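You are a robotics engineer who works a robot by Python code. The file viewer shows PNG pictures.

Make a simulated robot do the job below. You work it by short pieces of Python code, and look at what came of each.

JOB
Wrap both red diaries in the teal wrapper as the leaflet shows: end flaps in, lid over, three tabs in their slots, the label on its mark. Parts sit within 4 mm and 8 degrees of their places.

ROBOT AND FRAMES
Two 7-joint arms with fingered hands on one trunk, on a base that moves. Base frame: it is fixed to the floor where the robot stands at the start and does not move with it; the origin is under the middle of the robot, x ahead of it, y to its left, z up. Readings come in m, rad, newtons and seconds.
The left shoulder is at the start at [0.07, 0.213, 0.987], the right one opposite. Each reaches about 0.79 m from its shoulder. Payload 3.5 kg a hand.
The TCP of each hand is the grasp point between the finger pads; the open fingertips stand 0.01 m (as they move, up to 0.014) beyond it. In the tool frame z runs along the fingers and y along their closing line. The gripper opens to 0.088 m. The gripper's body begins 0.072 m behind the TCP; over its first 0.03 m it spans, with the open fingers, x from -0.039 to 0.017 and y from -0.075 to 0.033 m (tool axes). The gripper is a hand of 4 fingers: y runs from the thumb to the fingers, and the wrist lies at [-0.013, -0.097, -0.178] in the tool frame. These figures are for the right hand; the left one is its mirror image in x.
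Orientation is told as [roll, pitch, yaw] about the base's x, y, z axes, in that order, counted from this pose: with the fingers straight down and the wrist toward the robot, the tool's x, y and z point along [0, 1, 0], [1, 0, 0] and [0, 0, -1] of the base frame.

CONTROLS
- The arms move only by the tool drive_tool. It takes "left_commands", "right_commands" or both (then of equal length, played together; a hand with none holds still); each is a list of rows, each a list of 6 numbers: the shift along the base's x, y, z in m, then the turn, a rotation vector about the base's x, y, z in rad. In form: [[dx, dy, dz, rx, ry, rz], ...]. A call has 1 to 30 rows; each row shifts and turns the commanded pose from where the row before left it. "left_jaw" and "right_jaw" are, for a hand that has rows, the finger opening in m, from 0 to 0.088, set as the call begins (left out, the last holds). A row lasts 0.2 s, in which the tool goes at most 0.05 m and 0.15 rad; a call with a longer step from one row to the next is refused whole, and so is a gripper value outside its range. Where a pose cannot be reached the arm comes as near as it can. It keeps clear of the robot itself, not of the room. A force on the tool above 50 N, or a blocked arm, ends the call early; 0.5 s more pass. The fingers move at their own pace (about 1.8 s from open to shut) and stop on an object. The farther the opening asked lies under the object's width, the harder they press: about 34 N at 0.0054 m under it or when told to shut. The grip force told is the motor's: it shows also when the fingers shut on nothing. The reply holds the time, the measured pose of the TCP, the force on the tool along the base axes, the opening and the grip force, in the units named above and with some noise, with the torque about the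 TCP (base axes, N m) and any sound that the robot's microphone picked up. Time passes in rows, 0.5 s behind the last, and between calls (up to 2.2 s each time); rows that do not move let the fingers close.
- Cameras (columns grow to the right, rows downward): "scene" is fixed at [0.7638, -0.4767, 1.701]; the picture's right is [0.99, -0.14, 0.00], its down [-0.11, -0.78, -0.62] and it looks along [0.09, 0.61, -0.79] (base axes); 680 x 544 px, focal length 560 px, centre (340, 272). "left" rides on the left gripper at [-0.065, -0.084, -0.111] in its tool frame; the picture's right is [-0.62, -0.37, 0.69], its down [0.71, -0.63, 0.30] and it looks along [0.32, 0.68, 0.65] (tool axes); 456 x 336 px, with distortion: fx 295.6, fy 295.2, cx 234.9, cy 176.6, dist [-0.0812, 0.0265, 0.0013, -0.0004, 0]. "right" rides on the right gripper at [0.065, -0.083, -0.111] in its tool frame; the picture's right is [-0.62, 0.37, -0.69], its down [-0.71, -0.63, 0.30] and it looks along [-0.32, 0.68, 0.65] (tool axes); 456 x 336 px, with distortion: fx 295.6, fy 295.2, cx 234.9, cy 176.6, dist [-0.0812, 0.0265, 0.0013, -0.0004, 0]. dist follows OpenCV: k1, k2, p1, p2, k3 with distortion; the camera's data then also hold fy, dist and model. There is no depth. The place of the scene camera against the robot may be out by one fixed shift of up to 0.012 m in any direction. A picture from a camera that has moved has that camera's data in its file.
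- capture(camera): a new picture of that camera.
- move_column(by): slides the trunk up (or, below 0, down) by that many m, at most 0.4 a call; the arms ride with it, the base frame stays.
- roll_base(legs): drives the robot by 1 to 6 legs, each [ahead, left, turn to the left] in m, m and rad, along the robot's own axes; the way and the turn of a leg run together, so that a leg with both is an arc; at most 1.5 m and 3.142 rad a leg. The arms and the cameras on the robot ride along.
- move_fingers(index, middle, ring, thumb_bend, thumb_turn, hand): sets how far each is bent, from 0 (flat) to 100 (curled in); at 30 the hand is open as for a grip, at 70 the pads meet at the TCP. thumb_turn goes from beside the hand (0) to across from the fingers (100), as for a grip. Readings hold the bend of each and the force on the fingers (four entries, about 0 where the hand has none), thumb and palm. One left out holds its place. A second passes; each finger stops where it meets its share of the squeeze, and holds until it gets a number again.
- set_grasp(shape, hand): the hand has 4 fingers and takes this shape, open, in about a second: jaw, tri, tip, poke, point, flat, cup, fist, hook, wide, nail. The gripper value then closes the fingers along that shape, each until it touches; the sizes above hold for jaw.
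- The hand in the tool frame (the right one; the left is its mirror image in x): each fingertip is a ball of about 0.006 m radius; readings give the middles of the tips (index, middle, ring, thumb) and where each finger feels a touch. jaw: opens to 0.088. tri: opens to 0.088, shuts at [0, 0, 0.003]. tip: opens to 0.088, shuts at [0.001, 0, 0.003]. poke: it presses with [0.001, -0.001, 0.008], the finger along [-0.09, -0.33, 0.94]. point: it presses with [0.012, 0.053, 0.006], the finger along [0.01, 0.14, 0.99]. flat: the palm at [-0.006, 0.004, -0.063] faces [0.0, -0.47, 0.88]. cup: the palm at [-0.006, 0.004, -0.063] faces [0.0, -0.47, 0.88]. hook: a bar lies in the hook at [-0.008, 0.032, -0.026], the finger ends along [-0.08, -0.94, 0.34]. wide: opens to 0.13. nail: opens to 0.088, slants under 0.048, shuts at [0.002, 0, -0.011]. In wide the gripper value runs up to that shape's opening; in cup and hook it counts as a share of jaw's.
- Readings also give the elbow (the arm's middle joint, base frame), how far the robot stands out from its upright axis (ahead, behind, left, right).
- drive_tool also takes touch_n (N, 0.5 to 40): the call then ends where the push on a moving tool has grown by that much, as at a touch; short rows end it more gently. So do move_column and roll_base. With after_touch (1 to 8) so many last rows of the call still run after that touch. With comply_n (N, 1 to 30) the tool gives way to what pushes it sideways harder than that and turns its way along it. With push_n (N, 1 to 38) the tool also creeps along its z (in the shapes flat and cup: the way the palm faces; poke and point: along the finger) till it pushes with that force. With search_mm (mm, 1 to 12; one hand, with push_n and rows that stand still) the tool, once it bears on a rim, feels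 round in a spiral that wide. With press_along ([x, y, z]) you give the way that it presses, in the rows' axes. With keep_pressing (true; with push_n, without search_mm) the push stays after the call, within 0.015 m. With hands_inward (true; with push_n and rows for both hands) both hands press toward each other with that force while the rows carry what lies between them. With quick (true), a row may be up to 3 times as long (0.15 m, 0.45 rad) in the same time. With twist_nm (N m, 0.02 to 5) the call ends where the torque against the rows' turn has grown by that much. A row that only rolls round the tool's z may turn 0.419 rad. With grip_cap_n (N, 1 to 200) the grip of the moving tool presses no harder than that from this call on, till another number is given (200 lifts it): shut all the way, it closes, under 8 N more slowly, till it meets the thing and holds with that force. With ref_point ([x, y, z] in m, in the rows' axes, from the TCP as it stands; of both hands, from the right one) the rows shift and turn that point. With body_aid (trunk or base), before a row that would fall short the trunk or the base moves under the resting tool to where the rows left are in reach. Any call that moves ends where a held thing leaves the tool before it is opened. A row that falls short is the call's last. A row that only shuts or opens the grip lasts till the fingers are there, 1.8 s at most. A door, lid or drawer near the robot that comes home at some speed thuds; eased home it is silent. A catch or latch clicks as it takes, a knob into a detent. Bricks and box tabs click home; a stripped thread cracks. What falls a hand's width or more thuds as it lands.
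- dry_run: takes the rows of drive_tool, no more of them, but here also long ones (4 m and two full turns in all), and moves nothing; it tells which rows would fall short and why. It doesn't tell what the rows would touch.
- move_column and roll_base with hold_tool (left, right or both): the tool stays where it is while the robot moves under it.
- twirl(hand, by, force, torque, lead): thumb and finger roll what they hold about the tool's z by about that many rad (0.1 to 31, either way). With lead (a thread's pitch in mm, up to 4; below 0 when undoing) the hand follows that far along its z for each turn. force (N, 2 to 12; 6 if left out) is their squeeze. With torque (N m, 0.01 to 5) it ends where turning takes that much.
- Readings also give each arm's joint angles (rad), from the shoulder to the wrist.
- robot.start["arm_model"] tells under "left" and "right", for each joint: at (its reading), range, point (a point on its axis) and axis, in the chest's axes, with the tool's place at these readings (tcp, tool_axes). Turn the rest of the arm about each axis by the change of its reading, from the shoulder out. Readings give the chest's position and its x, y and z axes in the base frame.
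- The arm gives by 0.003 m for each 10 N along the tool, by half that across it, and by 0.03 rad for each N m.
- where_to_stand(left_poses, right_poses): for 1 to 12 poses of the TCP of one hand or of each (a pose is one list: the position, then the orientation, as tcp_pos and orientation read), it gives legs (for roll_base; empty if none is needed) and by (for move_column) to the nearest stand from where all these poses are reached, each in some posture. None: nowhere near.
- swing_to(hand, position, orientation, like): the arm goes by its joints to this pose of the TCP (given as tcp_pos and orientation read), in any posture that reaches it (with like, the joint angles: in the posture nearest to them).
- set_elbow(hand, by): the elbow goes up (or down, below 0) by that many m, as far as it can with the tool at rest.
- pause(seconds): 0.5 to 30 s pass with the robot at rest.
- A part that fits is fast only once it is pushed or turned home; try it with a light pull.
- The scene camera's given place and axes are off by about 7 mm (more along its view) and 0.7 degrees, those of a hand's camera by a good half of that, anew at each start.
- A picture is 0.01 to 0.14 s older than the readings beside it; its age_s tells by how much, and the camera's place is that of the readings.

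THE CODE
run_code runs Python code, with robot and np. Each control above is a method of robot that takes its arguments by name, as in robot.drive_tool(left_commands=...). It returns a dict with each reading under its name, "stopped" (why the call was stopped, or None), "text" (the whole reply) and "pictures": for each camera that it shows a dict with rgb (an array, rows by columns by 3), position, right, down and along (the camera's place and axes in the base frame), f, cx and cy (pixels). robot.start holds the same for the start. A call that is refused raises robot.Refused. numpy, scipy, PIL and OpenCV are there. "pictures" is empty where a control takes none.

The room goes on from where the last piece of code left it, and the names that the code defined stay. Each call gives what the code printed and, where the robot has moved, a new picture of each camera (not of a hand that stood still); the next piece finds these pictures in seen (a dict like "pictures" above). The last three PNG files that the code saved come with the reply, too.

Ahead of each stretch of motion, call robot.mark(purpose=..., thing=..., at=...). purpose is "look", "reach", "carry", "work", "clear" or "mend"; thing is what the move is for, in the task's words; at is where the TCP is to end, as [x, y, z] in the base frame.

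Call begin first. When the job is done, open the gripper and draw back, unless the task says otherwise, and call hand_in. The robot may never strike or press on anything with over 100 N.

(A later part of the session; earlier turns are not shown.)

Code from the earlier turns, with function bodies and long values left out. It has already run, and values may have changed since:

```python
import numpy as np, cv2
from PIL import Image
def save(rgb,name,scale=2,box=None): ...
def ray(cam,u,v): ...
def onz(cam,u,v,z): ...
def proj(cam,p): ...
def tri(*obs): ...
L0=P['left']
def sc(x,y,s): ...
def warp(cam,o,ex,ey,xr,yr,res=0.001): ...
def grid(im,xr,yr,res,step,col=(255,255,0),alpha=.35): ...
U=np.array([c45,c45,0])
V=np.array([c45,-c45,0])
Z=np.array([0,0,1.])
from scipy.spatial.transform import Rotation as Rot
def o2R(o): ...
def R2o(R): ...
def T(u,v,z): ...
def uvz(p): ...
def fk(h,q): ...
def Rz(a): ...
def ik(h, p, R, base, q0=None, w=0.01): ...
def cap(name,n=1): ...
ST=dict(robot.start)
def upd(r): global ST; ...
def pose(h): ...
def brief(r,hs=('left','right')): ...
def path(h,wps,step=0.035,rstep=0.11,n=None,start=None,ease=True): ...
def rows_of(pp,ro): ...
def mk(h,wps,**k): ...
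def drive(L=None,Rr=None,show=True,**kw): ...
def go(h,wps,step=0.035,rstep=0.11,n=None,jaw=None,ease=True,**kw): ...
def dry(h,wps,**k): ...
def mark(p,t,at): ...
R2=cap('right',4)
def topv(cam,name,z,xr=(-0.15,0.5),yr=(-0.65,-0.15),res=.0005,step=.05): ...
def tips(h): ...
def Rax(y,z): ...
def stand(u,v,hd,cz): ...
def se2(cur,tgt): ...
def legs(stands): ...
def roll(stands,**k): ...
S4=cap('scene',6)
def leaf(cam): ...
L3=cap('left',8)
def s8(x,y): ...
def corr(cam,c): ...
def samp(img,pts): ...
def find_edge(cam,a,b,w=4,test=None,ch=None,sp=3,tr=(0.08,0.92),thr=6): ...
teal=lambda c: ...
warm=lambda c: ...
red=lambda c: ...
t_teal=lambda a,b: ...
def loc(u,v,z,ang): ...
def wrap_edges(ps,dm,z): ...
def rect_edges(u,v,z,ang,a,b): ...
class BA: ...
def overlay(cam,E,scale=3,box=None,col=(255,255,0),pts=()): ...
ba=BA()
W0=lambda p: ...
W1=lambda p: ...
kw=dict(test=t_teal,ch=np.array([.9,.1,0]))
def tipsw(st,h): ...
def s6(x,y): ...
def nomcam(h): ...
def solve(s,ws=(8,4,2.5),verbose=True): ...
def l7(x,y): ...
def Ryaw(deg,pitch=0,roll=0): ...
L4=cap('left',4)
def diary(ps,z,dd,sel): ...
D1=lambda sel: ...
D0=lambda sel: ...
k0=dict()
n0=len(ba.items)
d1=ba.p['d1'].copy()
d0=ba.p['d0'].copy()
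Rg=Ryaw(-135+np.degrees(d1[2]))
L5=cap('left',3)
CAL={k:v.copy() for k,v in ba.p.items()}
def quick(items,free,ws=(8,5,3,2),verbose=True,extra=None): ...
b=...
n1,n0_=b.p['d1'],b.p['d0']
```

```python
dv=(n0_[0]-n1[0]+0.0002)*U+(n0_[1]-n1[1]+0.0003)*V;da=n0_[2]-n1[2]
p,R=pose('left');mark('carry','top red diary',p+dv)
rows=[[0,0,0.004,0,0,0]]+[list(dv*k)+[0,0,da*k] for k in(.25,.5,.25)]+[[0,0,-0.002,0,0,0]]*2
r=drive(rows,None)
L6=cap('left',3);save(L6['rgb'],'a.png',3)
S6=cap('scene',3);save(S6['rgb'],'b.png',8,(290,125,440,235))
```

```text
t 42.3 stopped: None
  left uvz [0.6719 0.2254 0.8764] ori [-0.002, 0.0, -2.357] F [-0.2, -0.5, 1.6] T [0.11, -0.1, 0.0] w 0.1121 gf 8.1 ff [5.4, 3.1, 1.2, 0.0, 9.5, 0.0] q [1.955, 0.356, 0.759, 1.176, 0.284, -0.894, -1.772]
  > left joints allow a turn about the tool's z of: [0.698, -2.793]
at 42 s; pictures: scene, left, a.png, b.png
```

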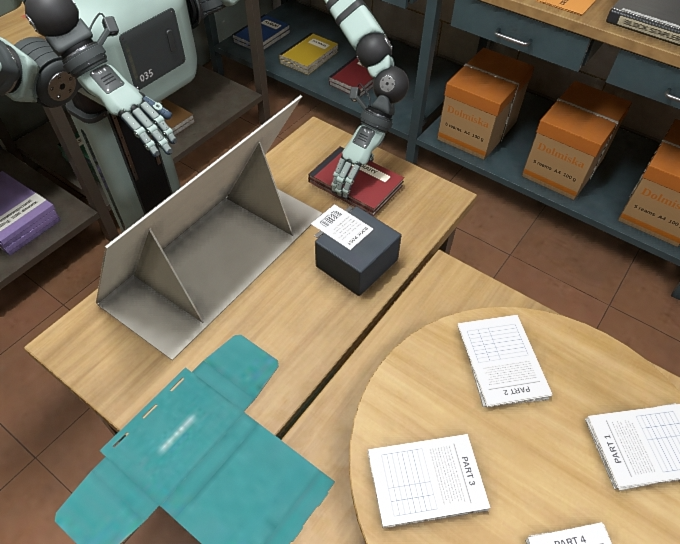

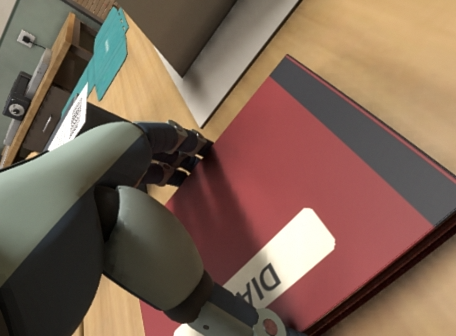

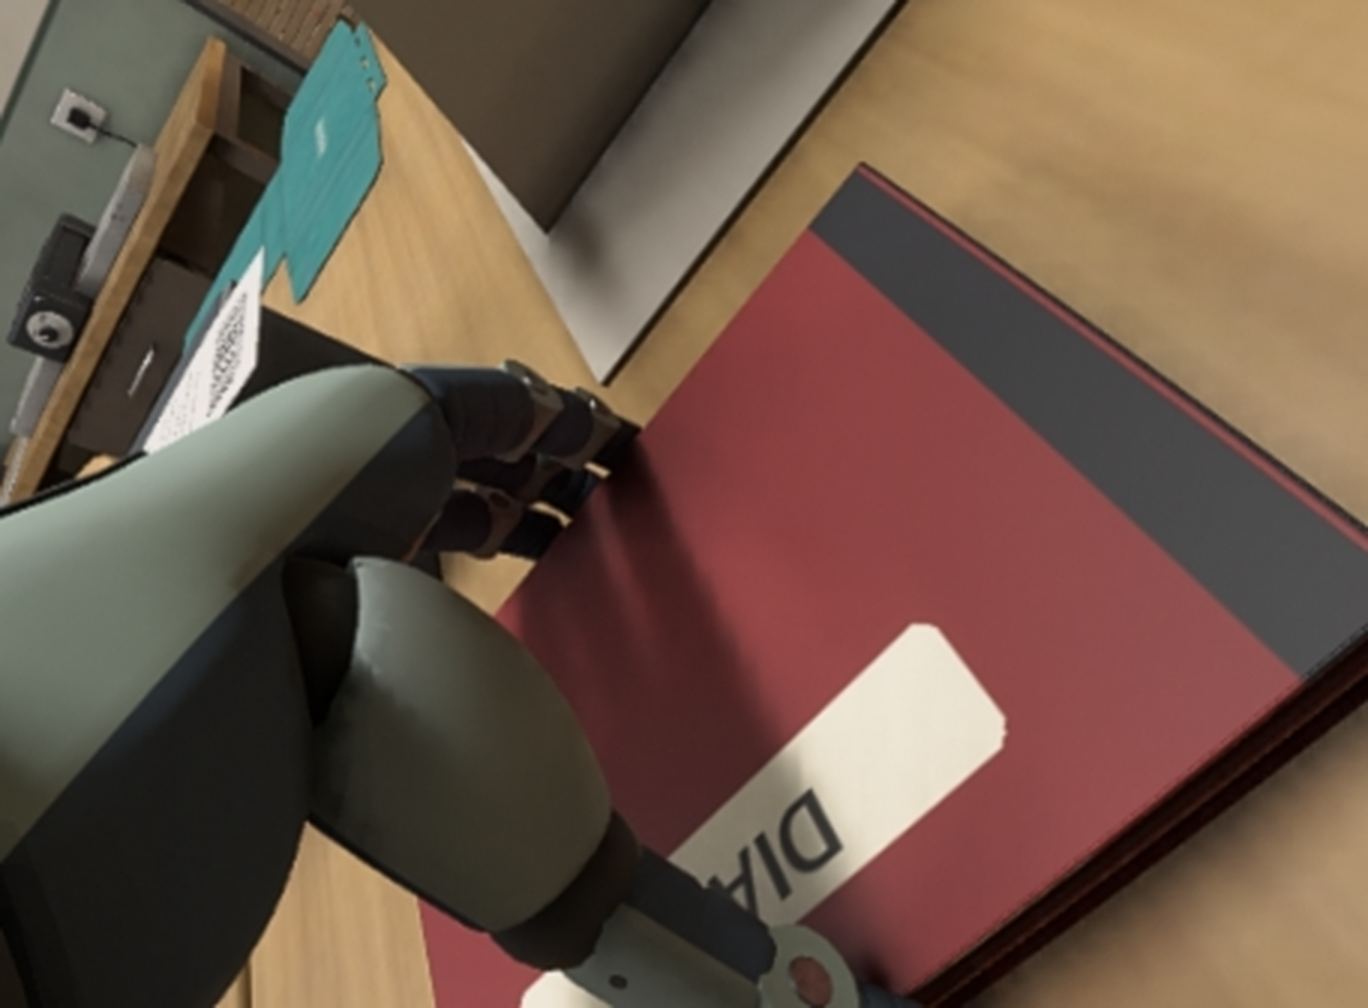

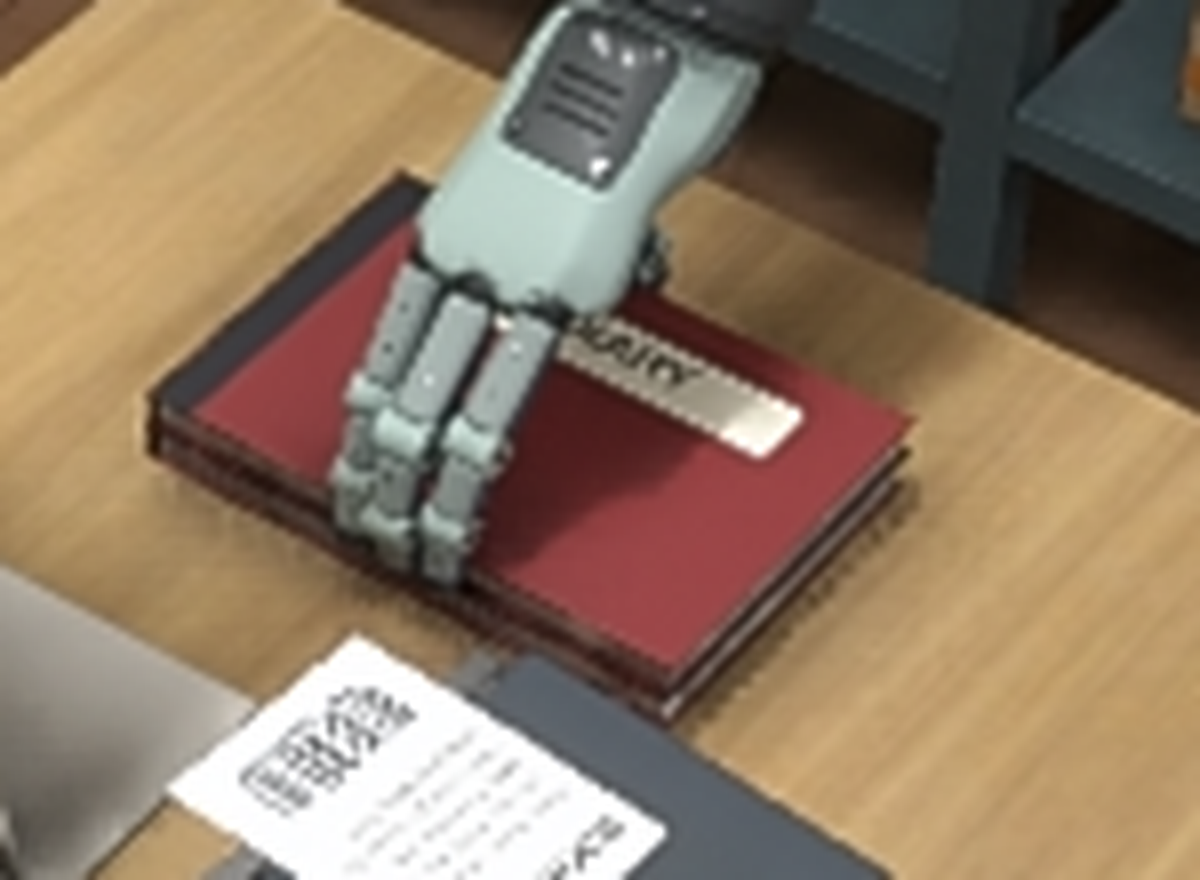

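```python
b=quick([(L6,'L',D1('bot strip t0 t1 t2'),k0)],dict(d1=(n0_,[.01,.01,.05])))
def boxE(ps,z0,z1,a,bb):
    E=rect_edges(ps[0],ps[1],z0,ps[2],a,bb)+rect_edges(ps[0],ps[1],z1,ps[2],a,bb);return E
Image.fromarray(overlay(corr(S6,CAL['S']),boxE(d0,.8605,.8855,.057,.084),10,(295,135,415,225))).save('b.png')
Image.fromarray(overlay(corr(L6,CAL['L']),boxE(n0_,.8605,.873,.057,.084),3)).save('a.png')
mark('reach','red diaries',T(0.6724,0.2265,0.862))
r=drive([[0.]*6]*1,None,left_jaw=0.128)
p,R=pose('left')
r=go('left',[(T(0.6724,0.2265,0.8615),Ryaw(-135.3))],step=0.004,ease=False,touch_n=3)
print(uvz(tips('left')))
```

```text
[(84, 0.21)]
d1 [ 0.6732  0.2306 -0.0024] +- [0.0001 0.0001 0.0027]
t 44.4 stopped: None
  left uvz [0.6724 0.2275 0.8775] ori [-0.004, -0.002, -2.356] F [-1.0, 0.5, -0.6] T [-0.01, -0.03, 0.03] w 0.1281 gf 0.1 ff [0.0, 0.1, 0.0, 0.0, 0.0, 0.0] q [1.955, 0.356, 0.759, 1.175, 0.283, -0.897, -1.77]
  > left joints allow a turn about the tool's z of: [0.698, -2.793]
t 45.6 stopped: stopped in row 3 (left hand): the force on the tool changed by as much as was asked; the commanded pose now lies on the row's line, as far along as the tool got
  left uvz [0.6715 0.2249 0.8698] ori [0.001, 0.006, -2.357] F [0.9, 0.5, 1.8] T [0.08, -0.08, -0.01] w 0.1283 gf 0.1 ff [0.1, 0.1, 0.0, 0.1, 2.1, 0.0] q [1.948, 0.354, 0.752, 1.187, 0.276, -0.874, -1.77]
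  > left joints allow a turn about the tool's z of: [0.698, -2.793]
  > stopped in row 3 (left hand): the force on the tool changed by as much as was asked; the commanded pose now lies on the row's line, as far along as the tool got
[[0.603  0.2205 0.8812]
 [0.6013 0.2343 0.8799]
 [0.6005 0.2482 0.8833]
 [0.7415 0.2243 0.8817]]
at 46 s; pictures: scene, left, b.png, a.png
```

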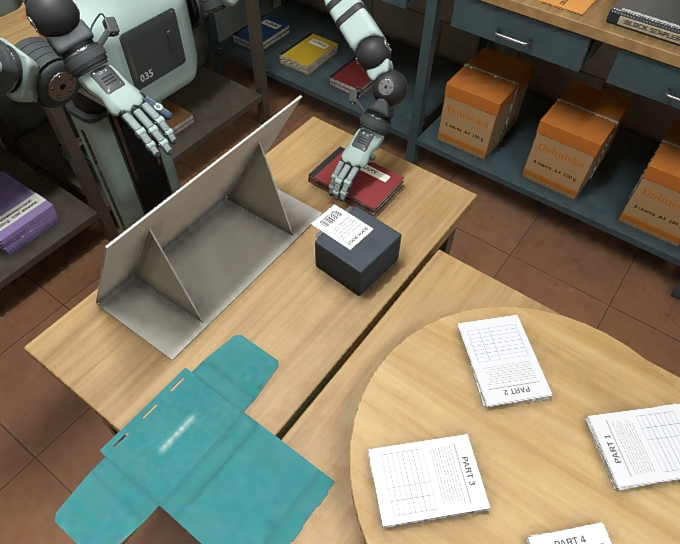

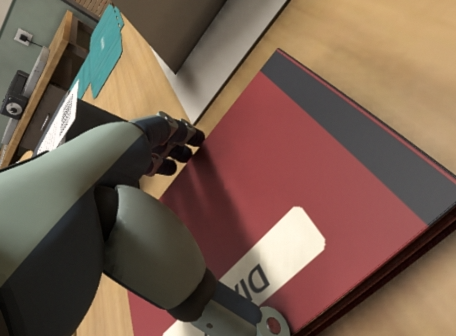

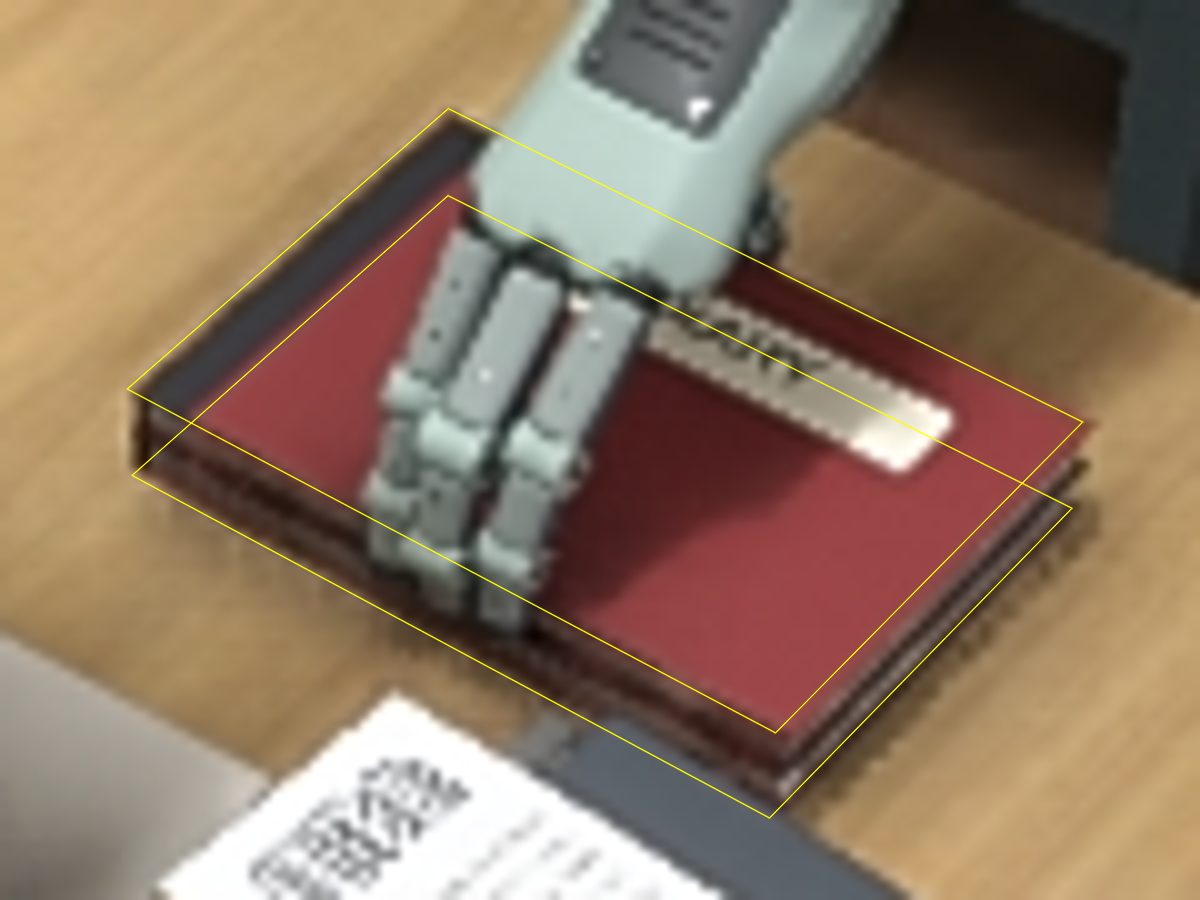

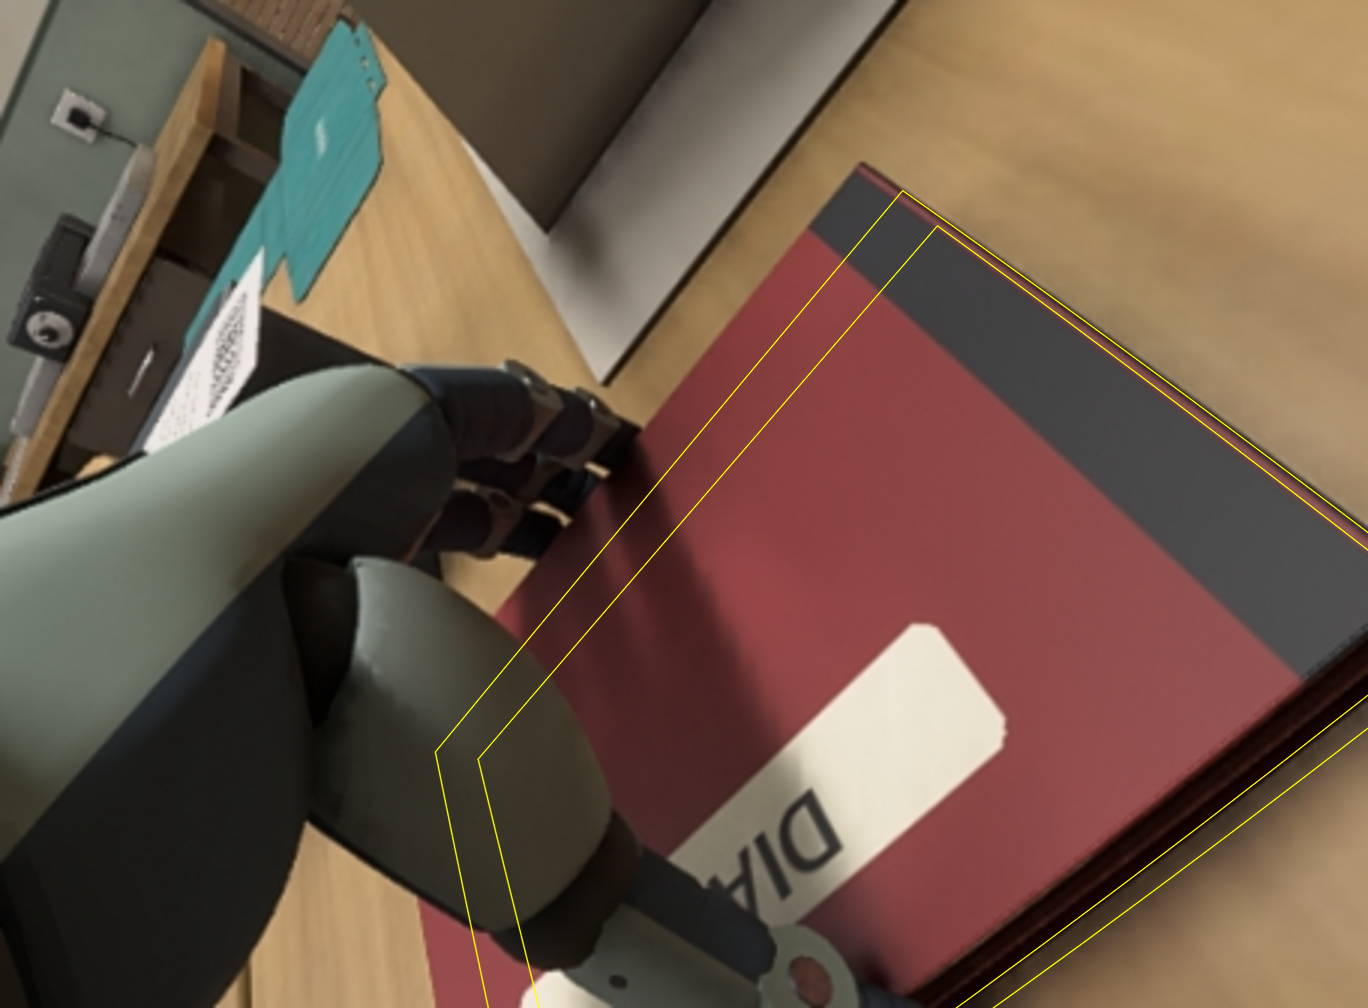

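```python
nl=corr(nomcam('left'),CAL['L'])
def onx(cam,u,v,x):
    o,d=ray(cam,u,v);return o+d*(x-o[0])/d[0]
data=dict(jaw=dict(tIP=(826,890),tMP=(625,830),iPIP=(580,437),iDIP=(645,463),tip=[(0,-.0496,.0007),(-.0056,.0492,.0017)]),
 wide=dict(tIP=(829,972),tMP=(600,890),iPIP=(500,352),iDIP=(558,372),tip=[(0,-.0714,-.0129),(-.0057,.0712,-.0118)]),
 grip=dict(tIP=(812,972),tMP=(570,888),iPIP=(530,378),iDIP=(592,402),tip=[(-.0013,-.0638,-.0072),(-.0054,.0627,-.0056)]))
for k,d in data.items():
    for xo in(0.006,0.008):
        tIP=onx(nl,*sc(*d['tIP'],3),-xo-.002);tMP=onx(nl,*sc(*d['tMP'],3),0);P1=onx(nl,*sc(*d['iPIP'],3),-.0055-xo);P2=onx(nl,*sc(*d['iDIP'],3),-.0055-xo)
        t,i=np.array(d['tip'])
        an=lambda a,b:(round(np.degrees(np.arctan2(b[1]-a[1],b[2]-a[2])),0),round(np.hypot(b[1]-a[1],b[2]-a[2]),4))
        print(k,'thumb',tMP[1:],tIP[1:],t[1:],an(tMP,tIP),an(tIP,t),'| index',P1[1:],P2[1:],i[1:],an(P1,P2),an(P2,i))
print(ST['left_bend'],ST['left_fingertips'])
```

```text
jaw thumb [-0.0322 -0.0388] [-0.0444 -0.0176] [-0.0496  0.0007] (np.float64(-30.0), np.float64(0.0244)) (np.float64(-16.0), np.float64(0.0191)) | index [ 0.0417 -0.0286] [ 0.0437 -0.0121] [0.0492 0.0017] (np.float64(7.0), np.float64(0.0166)) (np.float64(22.0), np.float64(0.0149))
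jaw thumb [-0.0322 -0.0388] [-0.0458 -0.0209] [-0.0496  0.0007] (np.float64(-37.0), np.float64(0.0225)) (np.float64(-10.0), np.float64(0.0219)) | index [ 0.037  -0.0317] [ 0.0389 -0.0158] [0.0492 0.0017] (np.float64(7.0), np.float64(0.016)) (np.float64(30.0), np.float64(0.0203))
wide thumb [-0.0404 -0.0457] [-0.0547 -0.0248] [-0.0714 -0.0129] (np.float64(-34.0), np.float64(0.0253)) (np.float64(-55.0), np.float64(0.0205)) | index [ 0.0619 -0.0406] [ 0.0668 -0.0257] [ 0.0712 -0.0118] (np.float64(18.0), np.float64(0.0158)) (np.float64(18.0), np.float64(0.0146))
wide thumb [-0.0404 -0.0457] [-0.0557 -0.0278] [-0.0714 -0.0129] (np.float64(-41.0), np.float64(0.0236)) (np.float64(-47.0), np.float64(0.0217)) | index [ 0.0564 -0.0433] [ 0.0612 -0.0288] [ 0.0712 -0.0118] (np.float64(18.0), np.float64(0.0152)) (np.float64(30.0), np.float64(0.0198))
grip thumb [-0.0403 -0.0497] [-0.0546 -0.0277] [-0.0638 -0.0072] (np.float64(-33.0), np.float64(0.0262)) (np.float64(-24.0), np.float64(0.0225)) | index [ 0.0568 -0.0353] [ 0.0603 -0.0192] [ 0.0627 -0.0056] (np.float64(12.0), np.float64(0.0164)) (np.float64(10.0), np.float64(0.0138))
grip thumb [-0.0403 -0.0497] [-0.0556 -0.0306] [-0.0638 -0.0072] (np.float64(-39.0), np.float64(0.0244)) (np.float64(-19.0), np.float64(0.0248)) | index [ 0.0515 -0.0381] [ 0.0549 -0.0226] [ 0.0627 -0.0056] (np.float64(12.0), np.float64(0.0158)) (np.float64(25.0), np.float64(0.0187))
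[14.0, 16.0, 12.0, 0.0, 100.0] [[-0.0043, 0.0684, -0.0118], [0.0095, 0.0701, -0.0105], [0.0234, 0.0709, -0.0139], [-0.0006, -0.0701, -0.0115]]
at 46 s; pictures: none, as the robot has not moved
```

```python
Sc=corr(S4,CAL['S']);R2c=corr(R2,CAL['R']);L5c=corr(L5,CAL['L']);L6c=corr(L6,CAL['L']);L3c=corr(L3,CAL['L'])
print('label -U,+V',tri((Sc,*s8(484,922)),(R2c,*sc(991,126,3))),uvz(tri((Sc,*s8(484,922)),(R2c,*sc(991,126,3)))[0]))
p,e=tri((Sc,*s8(668,752)),(R2c,*sc(1011,63,3)));print('label +U,+V',uvz(p),e)
p,e=tri((Sc,*s8(168,710)),(L5c,*sc(287,226,3)),(L6c,*sc(264,247,3)));print('label -U,-V',uvz(p),e)
p,e=tri((Sc,*s8(356,551)),(L5c,*sc(277,358,3)),(L6c,*sc(254,370,3)));print('label +U,-V',uvz(p),e)
p,e=tri((Sc,*s8(565,1103)),(R2c,*sc(1043,267,3)));print('box top -U,+V',uvz(p),e)
p,e=tri((Sc,*s8(888,800)),(R2c,*sc(1066,140,3)));print('box top +U,+V',uvz(p),e)
p,e=tri((Sc,*s8(552,1287)),(R2c,*sc(878,352,3)));print('box bot -U,+V',uvz(p),e)
p,e=tri((Sc,*s8(208,1050)),(R2c,*sc(705,130,3)));print('box bot -U,-V',uvz(p),e)
for nm,a in [('leaf base',(431,898)),('leaf base front',(241,757)),('rib1',(507,805)),('rib2',(731,588)),('tbl',(62,869)),('tbl',(782,290)),('tbl',(1192,487))]: print(nm,uvz(onz(Sc,*sc(*a,2.5),0.861)))
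p,e=tri((Sc,*sc(752,239,2.5)),(corr(L0,CAL['L']),*sc(79,217,3)));print('leaf top',uvz(p),e, uvz(onz(Sc,*sc(268,617,2.5),p[2])))
topv(Sc,'a.png',0.935,(0.4,0.65),(-0.45,-0.2),.00025,.01)
qR=np.array(ST['right_joint angles']);RpR=Rax(-U,-Z)
for cz in (1.08,1.18):
  for (u,v,hd) in [(0.8,-0.33,-45),(0.9,-0.32,-45),(0.95,-0.3,-45),(0.9,-0.32,-60),(1.0,-0.28,-65),(1.05,-0.22,-75)]:
    q,e,er,pts=ik('right',T(0.672,0.233,0.862),RpR,stand(u,v,hd,cz),qR)
    print(cz,u,v,hd,q.round(2),round(e,4),round(er,3),'elb',uvz(pts[3]).round(2),'j5',uvz(pts[4]).round(2))
```

```text
label -U,+V (array([0.8888, 0.1548, 0.9359]), [0.0007154454412721096, 0.000715445441272109]) [0.4649 0.3663 0.9359]
label +U,+V [0.5309 0.3706 0.9368] [0.0010558611844647347, 0.001055861184464688]
label -U,-V [0.4732 0.2684 0.9343] [0.001623236225872846, 0.0008980939783158684, 0.0011693002524446317]
label +U,-V [0.5394 0.2733 0.935 ] [0.0015748857336860612, 0.0014495955546952291, 0.0005131989502489853]
box top -U,+V [0.4358 0.4093 0.9326] [0.00013569147138017202, 0.0001356914713802469]
box top +U,+V [0.5508 0.4182 0.934 ] [0.0008578621585782869, 0.0008578621585781968]
box bot -U,+V [0.4359 0.4084 0.8617] [0.0003290612496183783, 0.00032906124961829095]
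box bot -U,-V [0.4438 0.302  0.8618] [0.0003695307451014748, 0.0003695307451012906]
leaf base [0.1413 0.2302 0.861 ]
leaf base front [0.1395 0.034  0.861 ]
rib1 [0.2251 0.2185 0.861 ]
rib2 [0.478 0.216 0.861]
tbl [0.0064 0.0105 0.861 ]
tbl [0.8027 0.0129 0.861 ]
tbl [0.7997 0.4579 0.861 ]
leaf top [0.5617 0.1882 1.126 ] [0.0008902648919089868, 0.0008902648919091702] [0.1438 0.1909 1.126 ]
1.08 0.8 -0.33 -45 [ 1.9  -0.38  0.39  0.81  1.45 -0.76  0.85] 0.0009 0.028 elb [0.71 0.   1.14] j5 [0.82 0.18 1.06]
1.08 0.9 -0.32 -45 [ 1.98 -0.04  0.58  1.13  1.45 -0.45  0.88] 0.0 0.0 elb [0.72 0.03 1.18] j5 [0.82 0.2  1.08]
1.08 0.95 -0.3 -45 [ 2.04  0.15  0.64  1.34  1.45 -0.31  0.92] 0.0 0.0 elb [0.71 0.04 1.19] j5 [0.82 0.2  1.09]
1.08 0.9 -0.32 -60 [ 1.85 -0.38  0.61  0.7   1.45 -0.47  0.65] 0.0031 0.092 elb [ 0.73 -0.02  1.13] j5 [0.82 0.18 1.08]
1.08 1.0 -0.28 -65 [ 1.89 -0.26  0.63  0.83  1.43 -0.39  0.58] 0.0 0.001 elb [0.77 0.   1.15] j5 [0.83 0.21 1.08]
1.08 1.05 -0.22 -75 [ 1.94 -0.21  0.78  1.03  1.41 -0.23  0.59] 0.0 0.0 elb [0.77 0.01 1.16] j5 [0.82 0.21 1.09]
1.18 0.8 -0.33 -45 [ 1.6  -0.38  0.41  0.59  1.43 -0.59  0.87] 0.0013 0.037 elb [0.71 0.01 1.16] j5 [0.82 0.18 1.07]
1.18 0.9 -0.32 -45 [ 1.7  -0.02  0.69  0.95  1.45 -0.23  0.89] 0.0 0.0 elb [0.71 0.04 1.2 ] j5 [0.82 0.21 1.09]
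1.18 0.95 -0.3 -45 [ 1.75  0.18  0.76  1.19  1.45 -0.08  0.94] 0.0 0.0 elb [0.7  0.06 1.21] j5 [0.81 0.22 1.1 ]
1.18 0.9 -0.32 -60 [ 1.56 -0.38  0.69  0.5   1.41 -0.22  0.63] 0.004 0.109 elb [ 0.73 -0.02  1.16] j5 [0.81 0.18 1.09]
1.18 1.0 -0.28 -65 [ 1.64 -0.3   0.52  0.69  1.31 -0.34  0.66] 0.0 0.001 elb [0.78 0.01 1.17] j5 [0.83 0.21 1.08]
1.18 1.05 -0.22 -75 [ 1.69 -0.24  0.73  0.9   1.33 -0.1   0.62] 0.0 0.0 elb [0.77 0.02 1.19] j5 [0.82 0.22 1.09]
at 46 s; pictures: a.png
```

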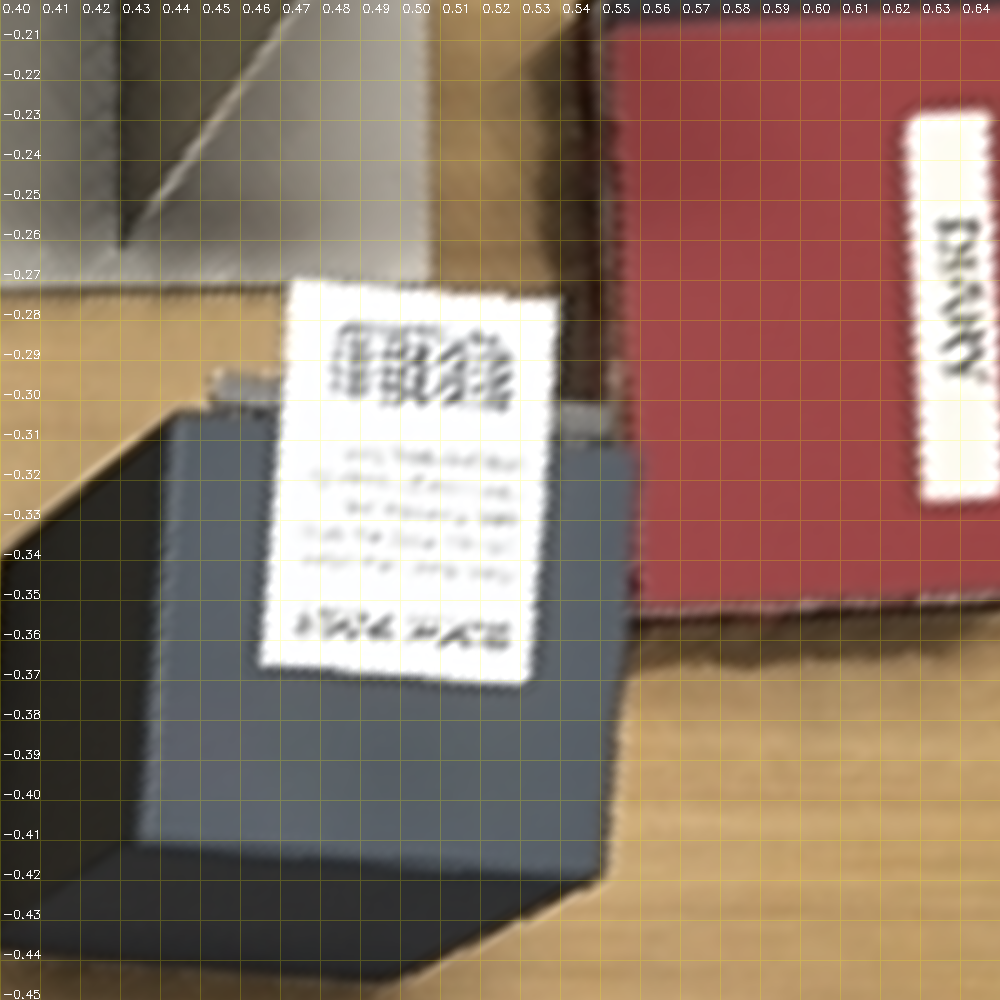

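```python
mark('reach','top red diary',T(0.6724,0.2265,0.8742))
r=go('left',[(T(0.6724,0.2265,0.8742),Ryaw(-135.2))],n=1,show=False)
r=drive([[0.]*6]*2,None,left_jaw=0.10,grip_cap_n=12)
L7=cap('left',2)
mark('carry','top red diary',T(0.74,0.1,1.12))
r=drive([[0,0,.004,0,0,0],[0,0,.008,0,0,0],[0,0,.01,0,0,0],[0,0,.008,0,0,0]]+[[0.]*6]*3,None)
print(ST['left_fingertips'])
L8=cap('left',3);Image.fromarray(np.hstack([L7['rgb'],L8['rgb']])).resize((1824,672),Image.BICUBIC).save('a.png')
S6=cap('scene',3);save(S6['rgb'],'b.png',8,(290,115,440,235))
```

```text
t 47.7 stopped: None
  left uvz [0.6728 0.2263 0.8757] ori [0.0, -0.005, -2.364] F [0.5, 0.0, 2.6] T [0.02, 0.03, 0.04] w 0.1172 gf 5.2 ff [3.5, 0.8, 0.7, 0.0, 4.9, 0.1] q [1.95, 0.354, 0.754, 1.168, 0.271, -0.902, -1.773]
  > left joints allow a turn about the tool's z of: [0.698, -2.793]
t 49.0 stopped: stopped in row 5 (left hand): the held thing left the tool; the commanded pose is now the measured one
  left uvz [0.6732 0.2271 0.8925] ori [-0.002, -0.006, -2.366] F [-0.2, -1.0, -0.7] T [-0.01, -0.01, -0.01] w 0.1049 gf 12.2 ff [0.1, 0.0, 0.0, 0.1, 0.0, 0.1] q [1.986, 0.356, 0.752, 1.175, 0.274, -0.927, -1.754]
  > left joints allow a turn about the tool's z of: [0.698, -2.793]
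  > stopped in row 5 (left hand): the held thing left the tool; the commanded pose is now the measured one
[[-0.0052, 0.0559, -0.0024], [0.0092, 0.0586, -0.0014], [0.0228, 0.0569, -0.0032], [-0.0004, -0.0564, -0.0016]]
at 49 s; pictures: scene, left, a.png, b.png
```

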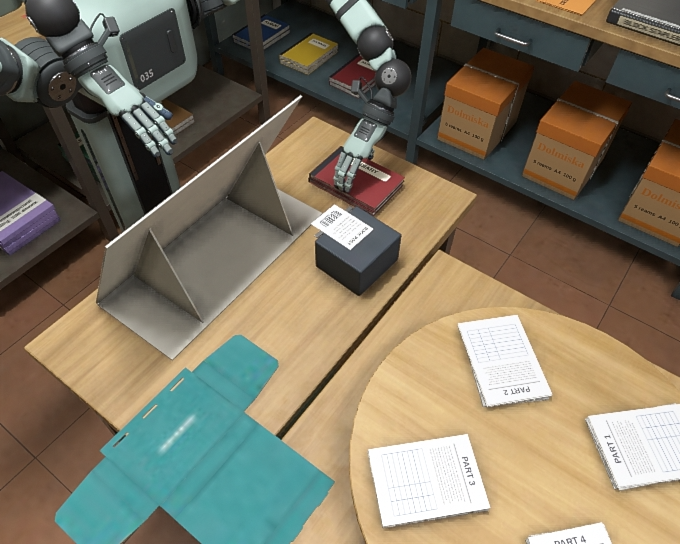

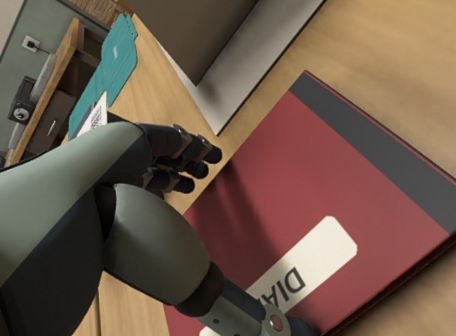

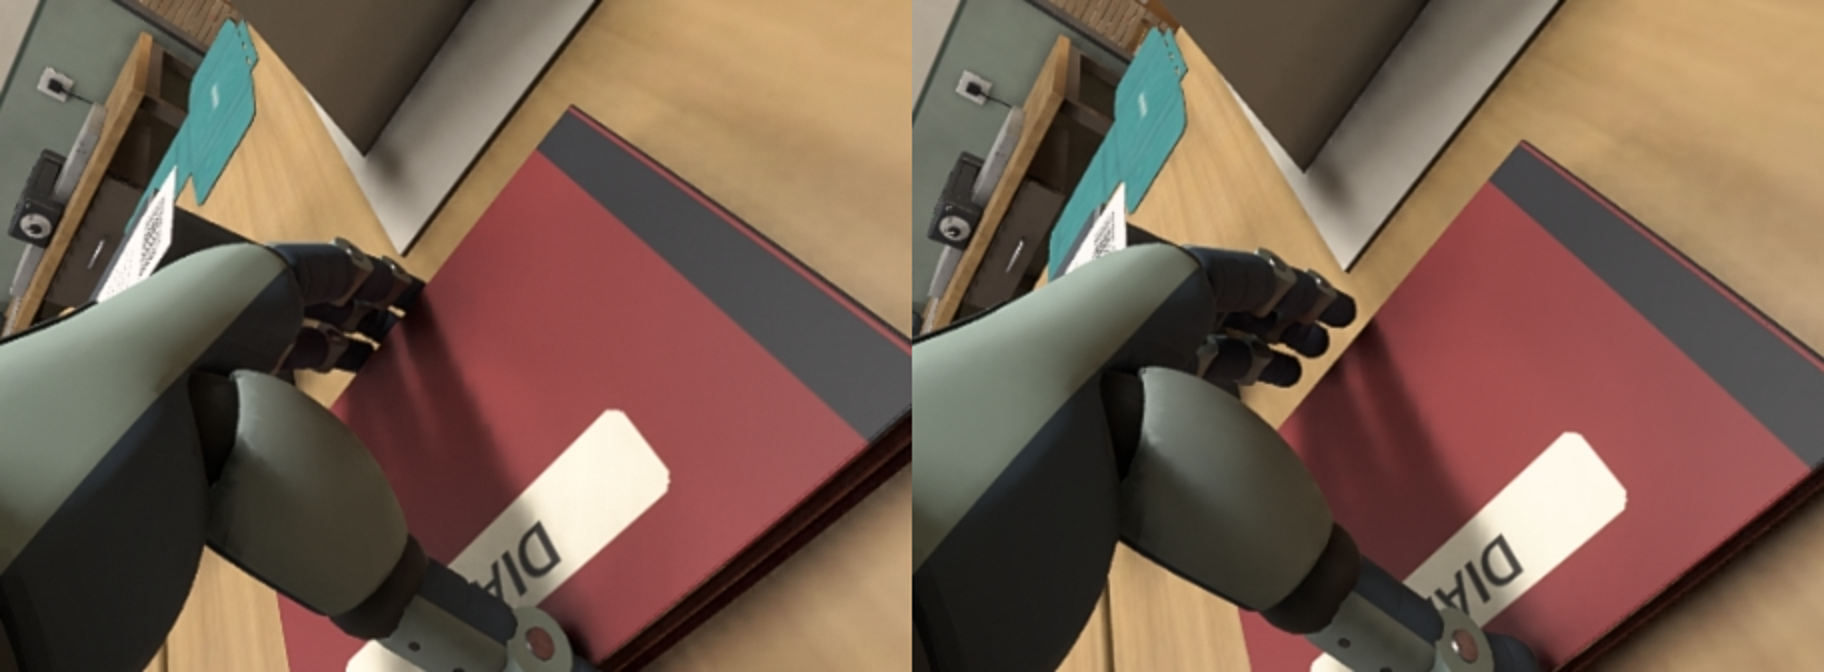

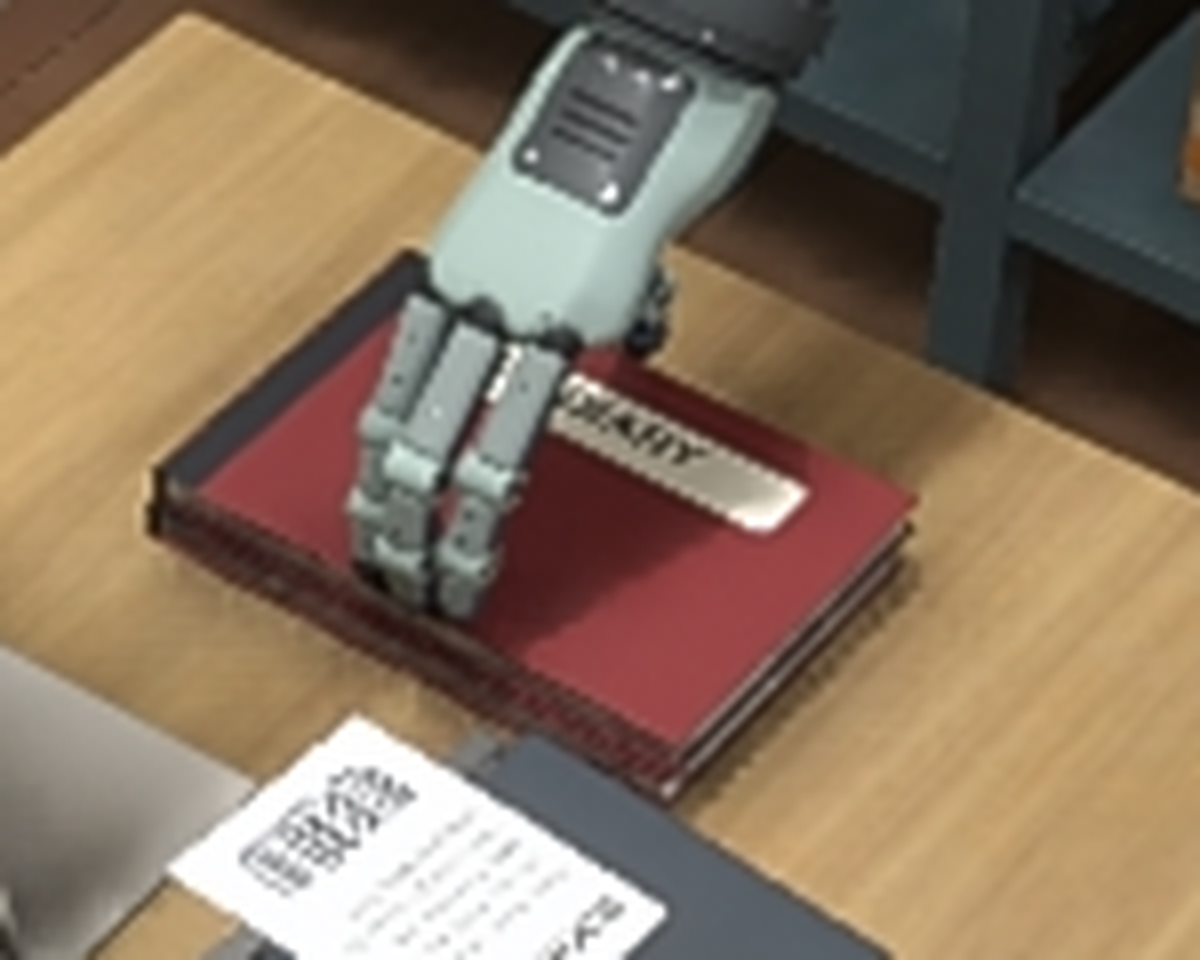

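```python
print(ST['left_bend'])
b=quick([(L8,'L',D1('bot strip t0 t1 t2'),k0)],dict(d1=(n0_,[.01,.01,.05])))
dc=b.p['d1'];mark('mend','top red diary',T(dc[0]+.001,dc[1]-.003,0.874))
r=drive([[0.]*6],None,left_jaw=0.121,show=False);print(ST['left_width'],ST['left_fingertips'])
r=go('left',[(T(dc[0]+.001,dc[1]-.003,0.8725),Ryaw(-135+np.degrees(dc[2])))],step=0.004,ease=False,touch_n=2)
print(uvz(tips('left')))
r=drive([[0.]*6]*7,None,left_jaw=0.095,grip_cap_n=16)
print(uvz(tips('left')),ST['left_bend'])
La=cap('left',2)
```

```text
[26.0, 25.0, 25.0, 2.0, 100.0]
[(85, 0.12)]
d1 [ 0.674   0.2311 -0.006 ] +- [0.0001 0.0001 0.0027]
0.1216 [[-0.0052, 0.0662, -0.0088], [0.0091, 0.0666, -0.0074], [0.0225, 0.0676, -0.0103], [-0.0002, -0.0673, -0.0093]]
t 51.9 stopped: None
  left uvz [0.6739 0.2266 0.8732] ori [0.005, -0.003, -2.354] F [0.3, 0.5, 0.1] T [0.02, 0.02, -0.02] w 0.1217 gf 0.1 ff [0.0, 0.1, 0.1, 0.0, 0.5, 0.0] q [1.955, 0.356, 0.742, 1.178, 0.255, -0.888, -1.761]
  > left joints allow a turn about the tool's z of: [0.698, -2.793]
[[0.6078 0.2215 0.8822]
 [0.6074 0.2358 0.8808]
 [0.6064 0.2492 0.8838]
 [0.7413 0.2262 0.8823]]
t 54.1 stopped: None
  left uvz [0.6747 0.2286 0.8755] ori [0.006, 0.004, -2.357] F [0.0, 0.1, 5.1] T [0.21, -0.17, -0.06] w 0.1108 gf 15.4 ff [9.9, 4.6, 2.8, 0.0, 17.1, 0.1] q [1.958, 0.351, 0.738, 1.175, 0.258, -0.892, -1.761]
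  > left joints allow a turn about the tool's z of: [0.698, -2.793]
[[0.6133 0.2233 0.8793]
 [0.6132 0.2385 0.8781]
 [0.6143 0.2517 0.8813]
 [0.7375 0.2284 0.8818]] [22.0, 23.0, 22.0, 0.0, 100.0]
at 54 s; pictures: scene, left
```

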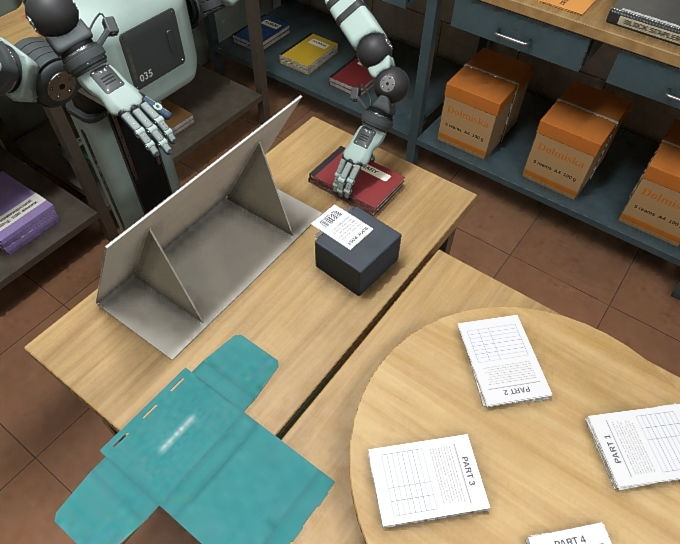

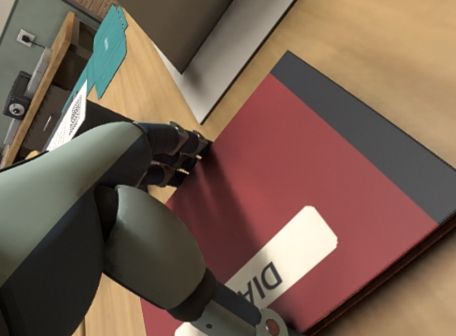

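```python
def fit3d(cam,cn,ps,z,sel='bot strip t0 t1 t2',sig=(.01,.01,.05),verbose=False):
    # diary with free height and tilt
    def fn(p):
        E=np.array(diary(p['d'],p['z'][0],p['dd'],sel));c=T(p['d'][0],p['d'][1],p['z'][0])
        Rt=Rot.from_rotvec(p['tilt'][0]*U+p['tilt'][1]*V).as_matrix()
        return (E-c)@Rt.T+c
    b=quick([(cam,cn,fn,k0)],dict(d=(ps,sig),z=([z],[.01]),tilt=([0,0],[.05,.05])),verbose=verbose);return b
def inhand(cam,b):
    c=T(b.p['d'][0],b.p['d'][1],b.p['z'][0])-cam['position'];M=np.stack([cam['right'],cam['down'],cam['along']],1);return M.T@c
b=fit3d(La,'L',dc,.8855);print(b.p['d'],b.p['z'],b.p['tilt'],inhand(La,b))
mark('carry','top red diary',T(0.674,0.228,0.885))
r=drive([[0,0,.002,0,0,0]]*5+[[0.]*6]*3,None)
Lb=cap('left',2);b=fit3d(Lb,'L',dc,.892);print(b.p['d'],b.p['z'],b.p['tilt'],inhand(Lb,b));print(ST['left_fingertips'])
if not r['stopped']:
    r=upd(robot.pause(seconds=2));brief(r,['left'])
    Lc_=cap('left',2);b=fit3d(Lc_,'L',dc,.892);print(b.p['d'],b.p['z'],b.p['tilt'],inhand(Lc_,b));print(ST['left_fingertips'])
S6=cap('scene',3);save(S6['rgb'],'b.png',8,(290,115,440,235))
```

```text
[ 0.6741  0.2317 -0.0032] [0.8843] [-0.0024  0.0062] [-0.003   0.0286  0.1454]
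t 55.8 stopped: None
  left uvz [0.6755 0.2286 0.8827] ori [0.005, -0.002, -2.355] F [-0.1, -0.1, -1.2] T [0.01, 0.03, 0.03] w 0.11 gf 15.9 ff [9.6, 4.7, 3.0, 0.0, 15.3, 0.1] q [1.972, 0.358, 0.742, 1.18, 0.258, -0.901, -1.754]
  > left joints allow a turn about the tool's z of: [0.698, -2.793]
[ 0.6755  0.2318 -0.0028] [0.8904] [-0.0107 -0.0104] [-0.0022  0.0291  0.1457]
[[-0.0048, 0.0599, -0.0038], [0.0088, 0.06, -0.0033], [0.0235, 0.0594, -0.0056], [-0.0002, -0.0629, -0.006]]
t 57.8 stopped: None
  left uvz [0.6754 0.2285 0.8826] ori [0.005, -0.002, -2.355] F [0.3, 0.2, -1.9] T [0.01, -0.01, -0.01] w 0.1097 gf 16.3 ff [9.2, 5.7, 4.1, 0.0, 17.2, 0.0] q [1.97, 0.358, 0.742, 1.18, 0.258, -0.901, -1.754]
[0.6754 0.2313 0.0026] [0.8903] [-0.012  -0.0059] [-0.0019  0.0288  0.1455]
[[-0.0046, 0.0615, -0.0045], [0.0095, 0.0598, -0.002], [0.0235, 0.0594, -0.0056], [-0.0013, -0.0628, -0.0066]]
at 58 s; pictures: scene, left, b.png
```

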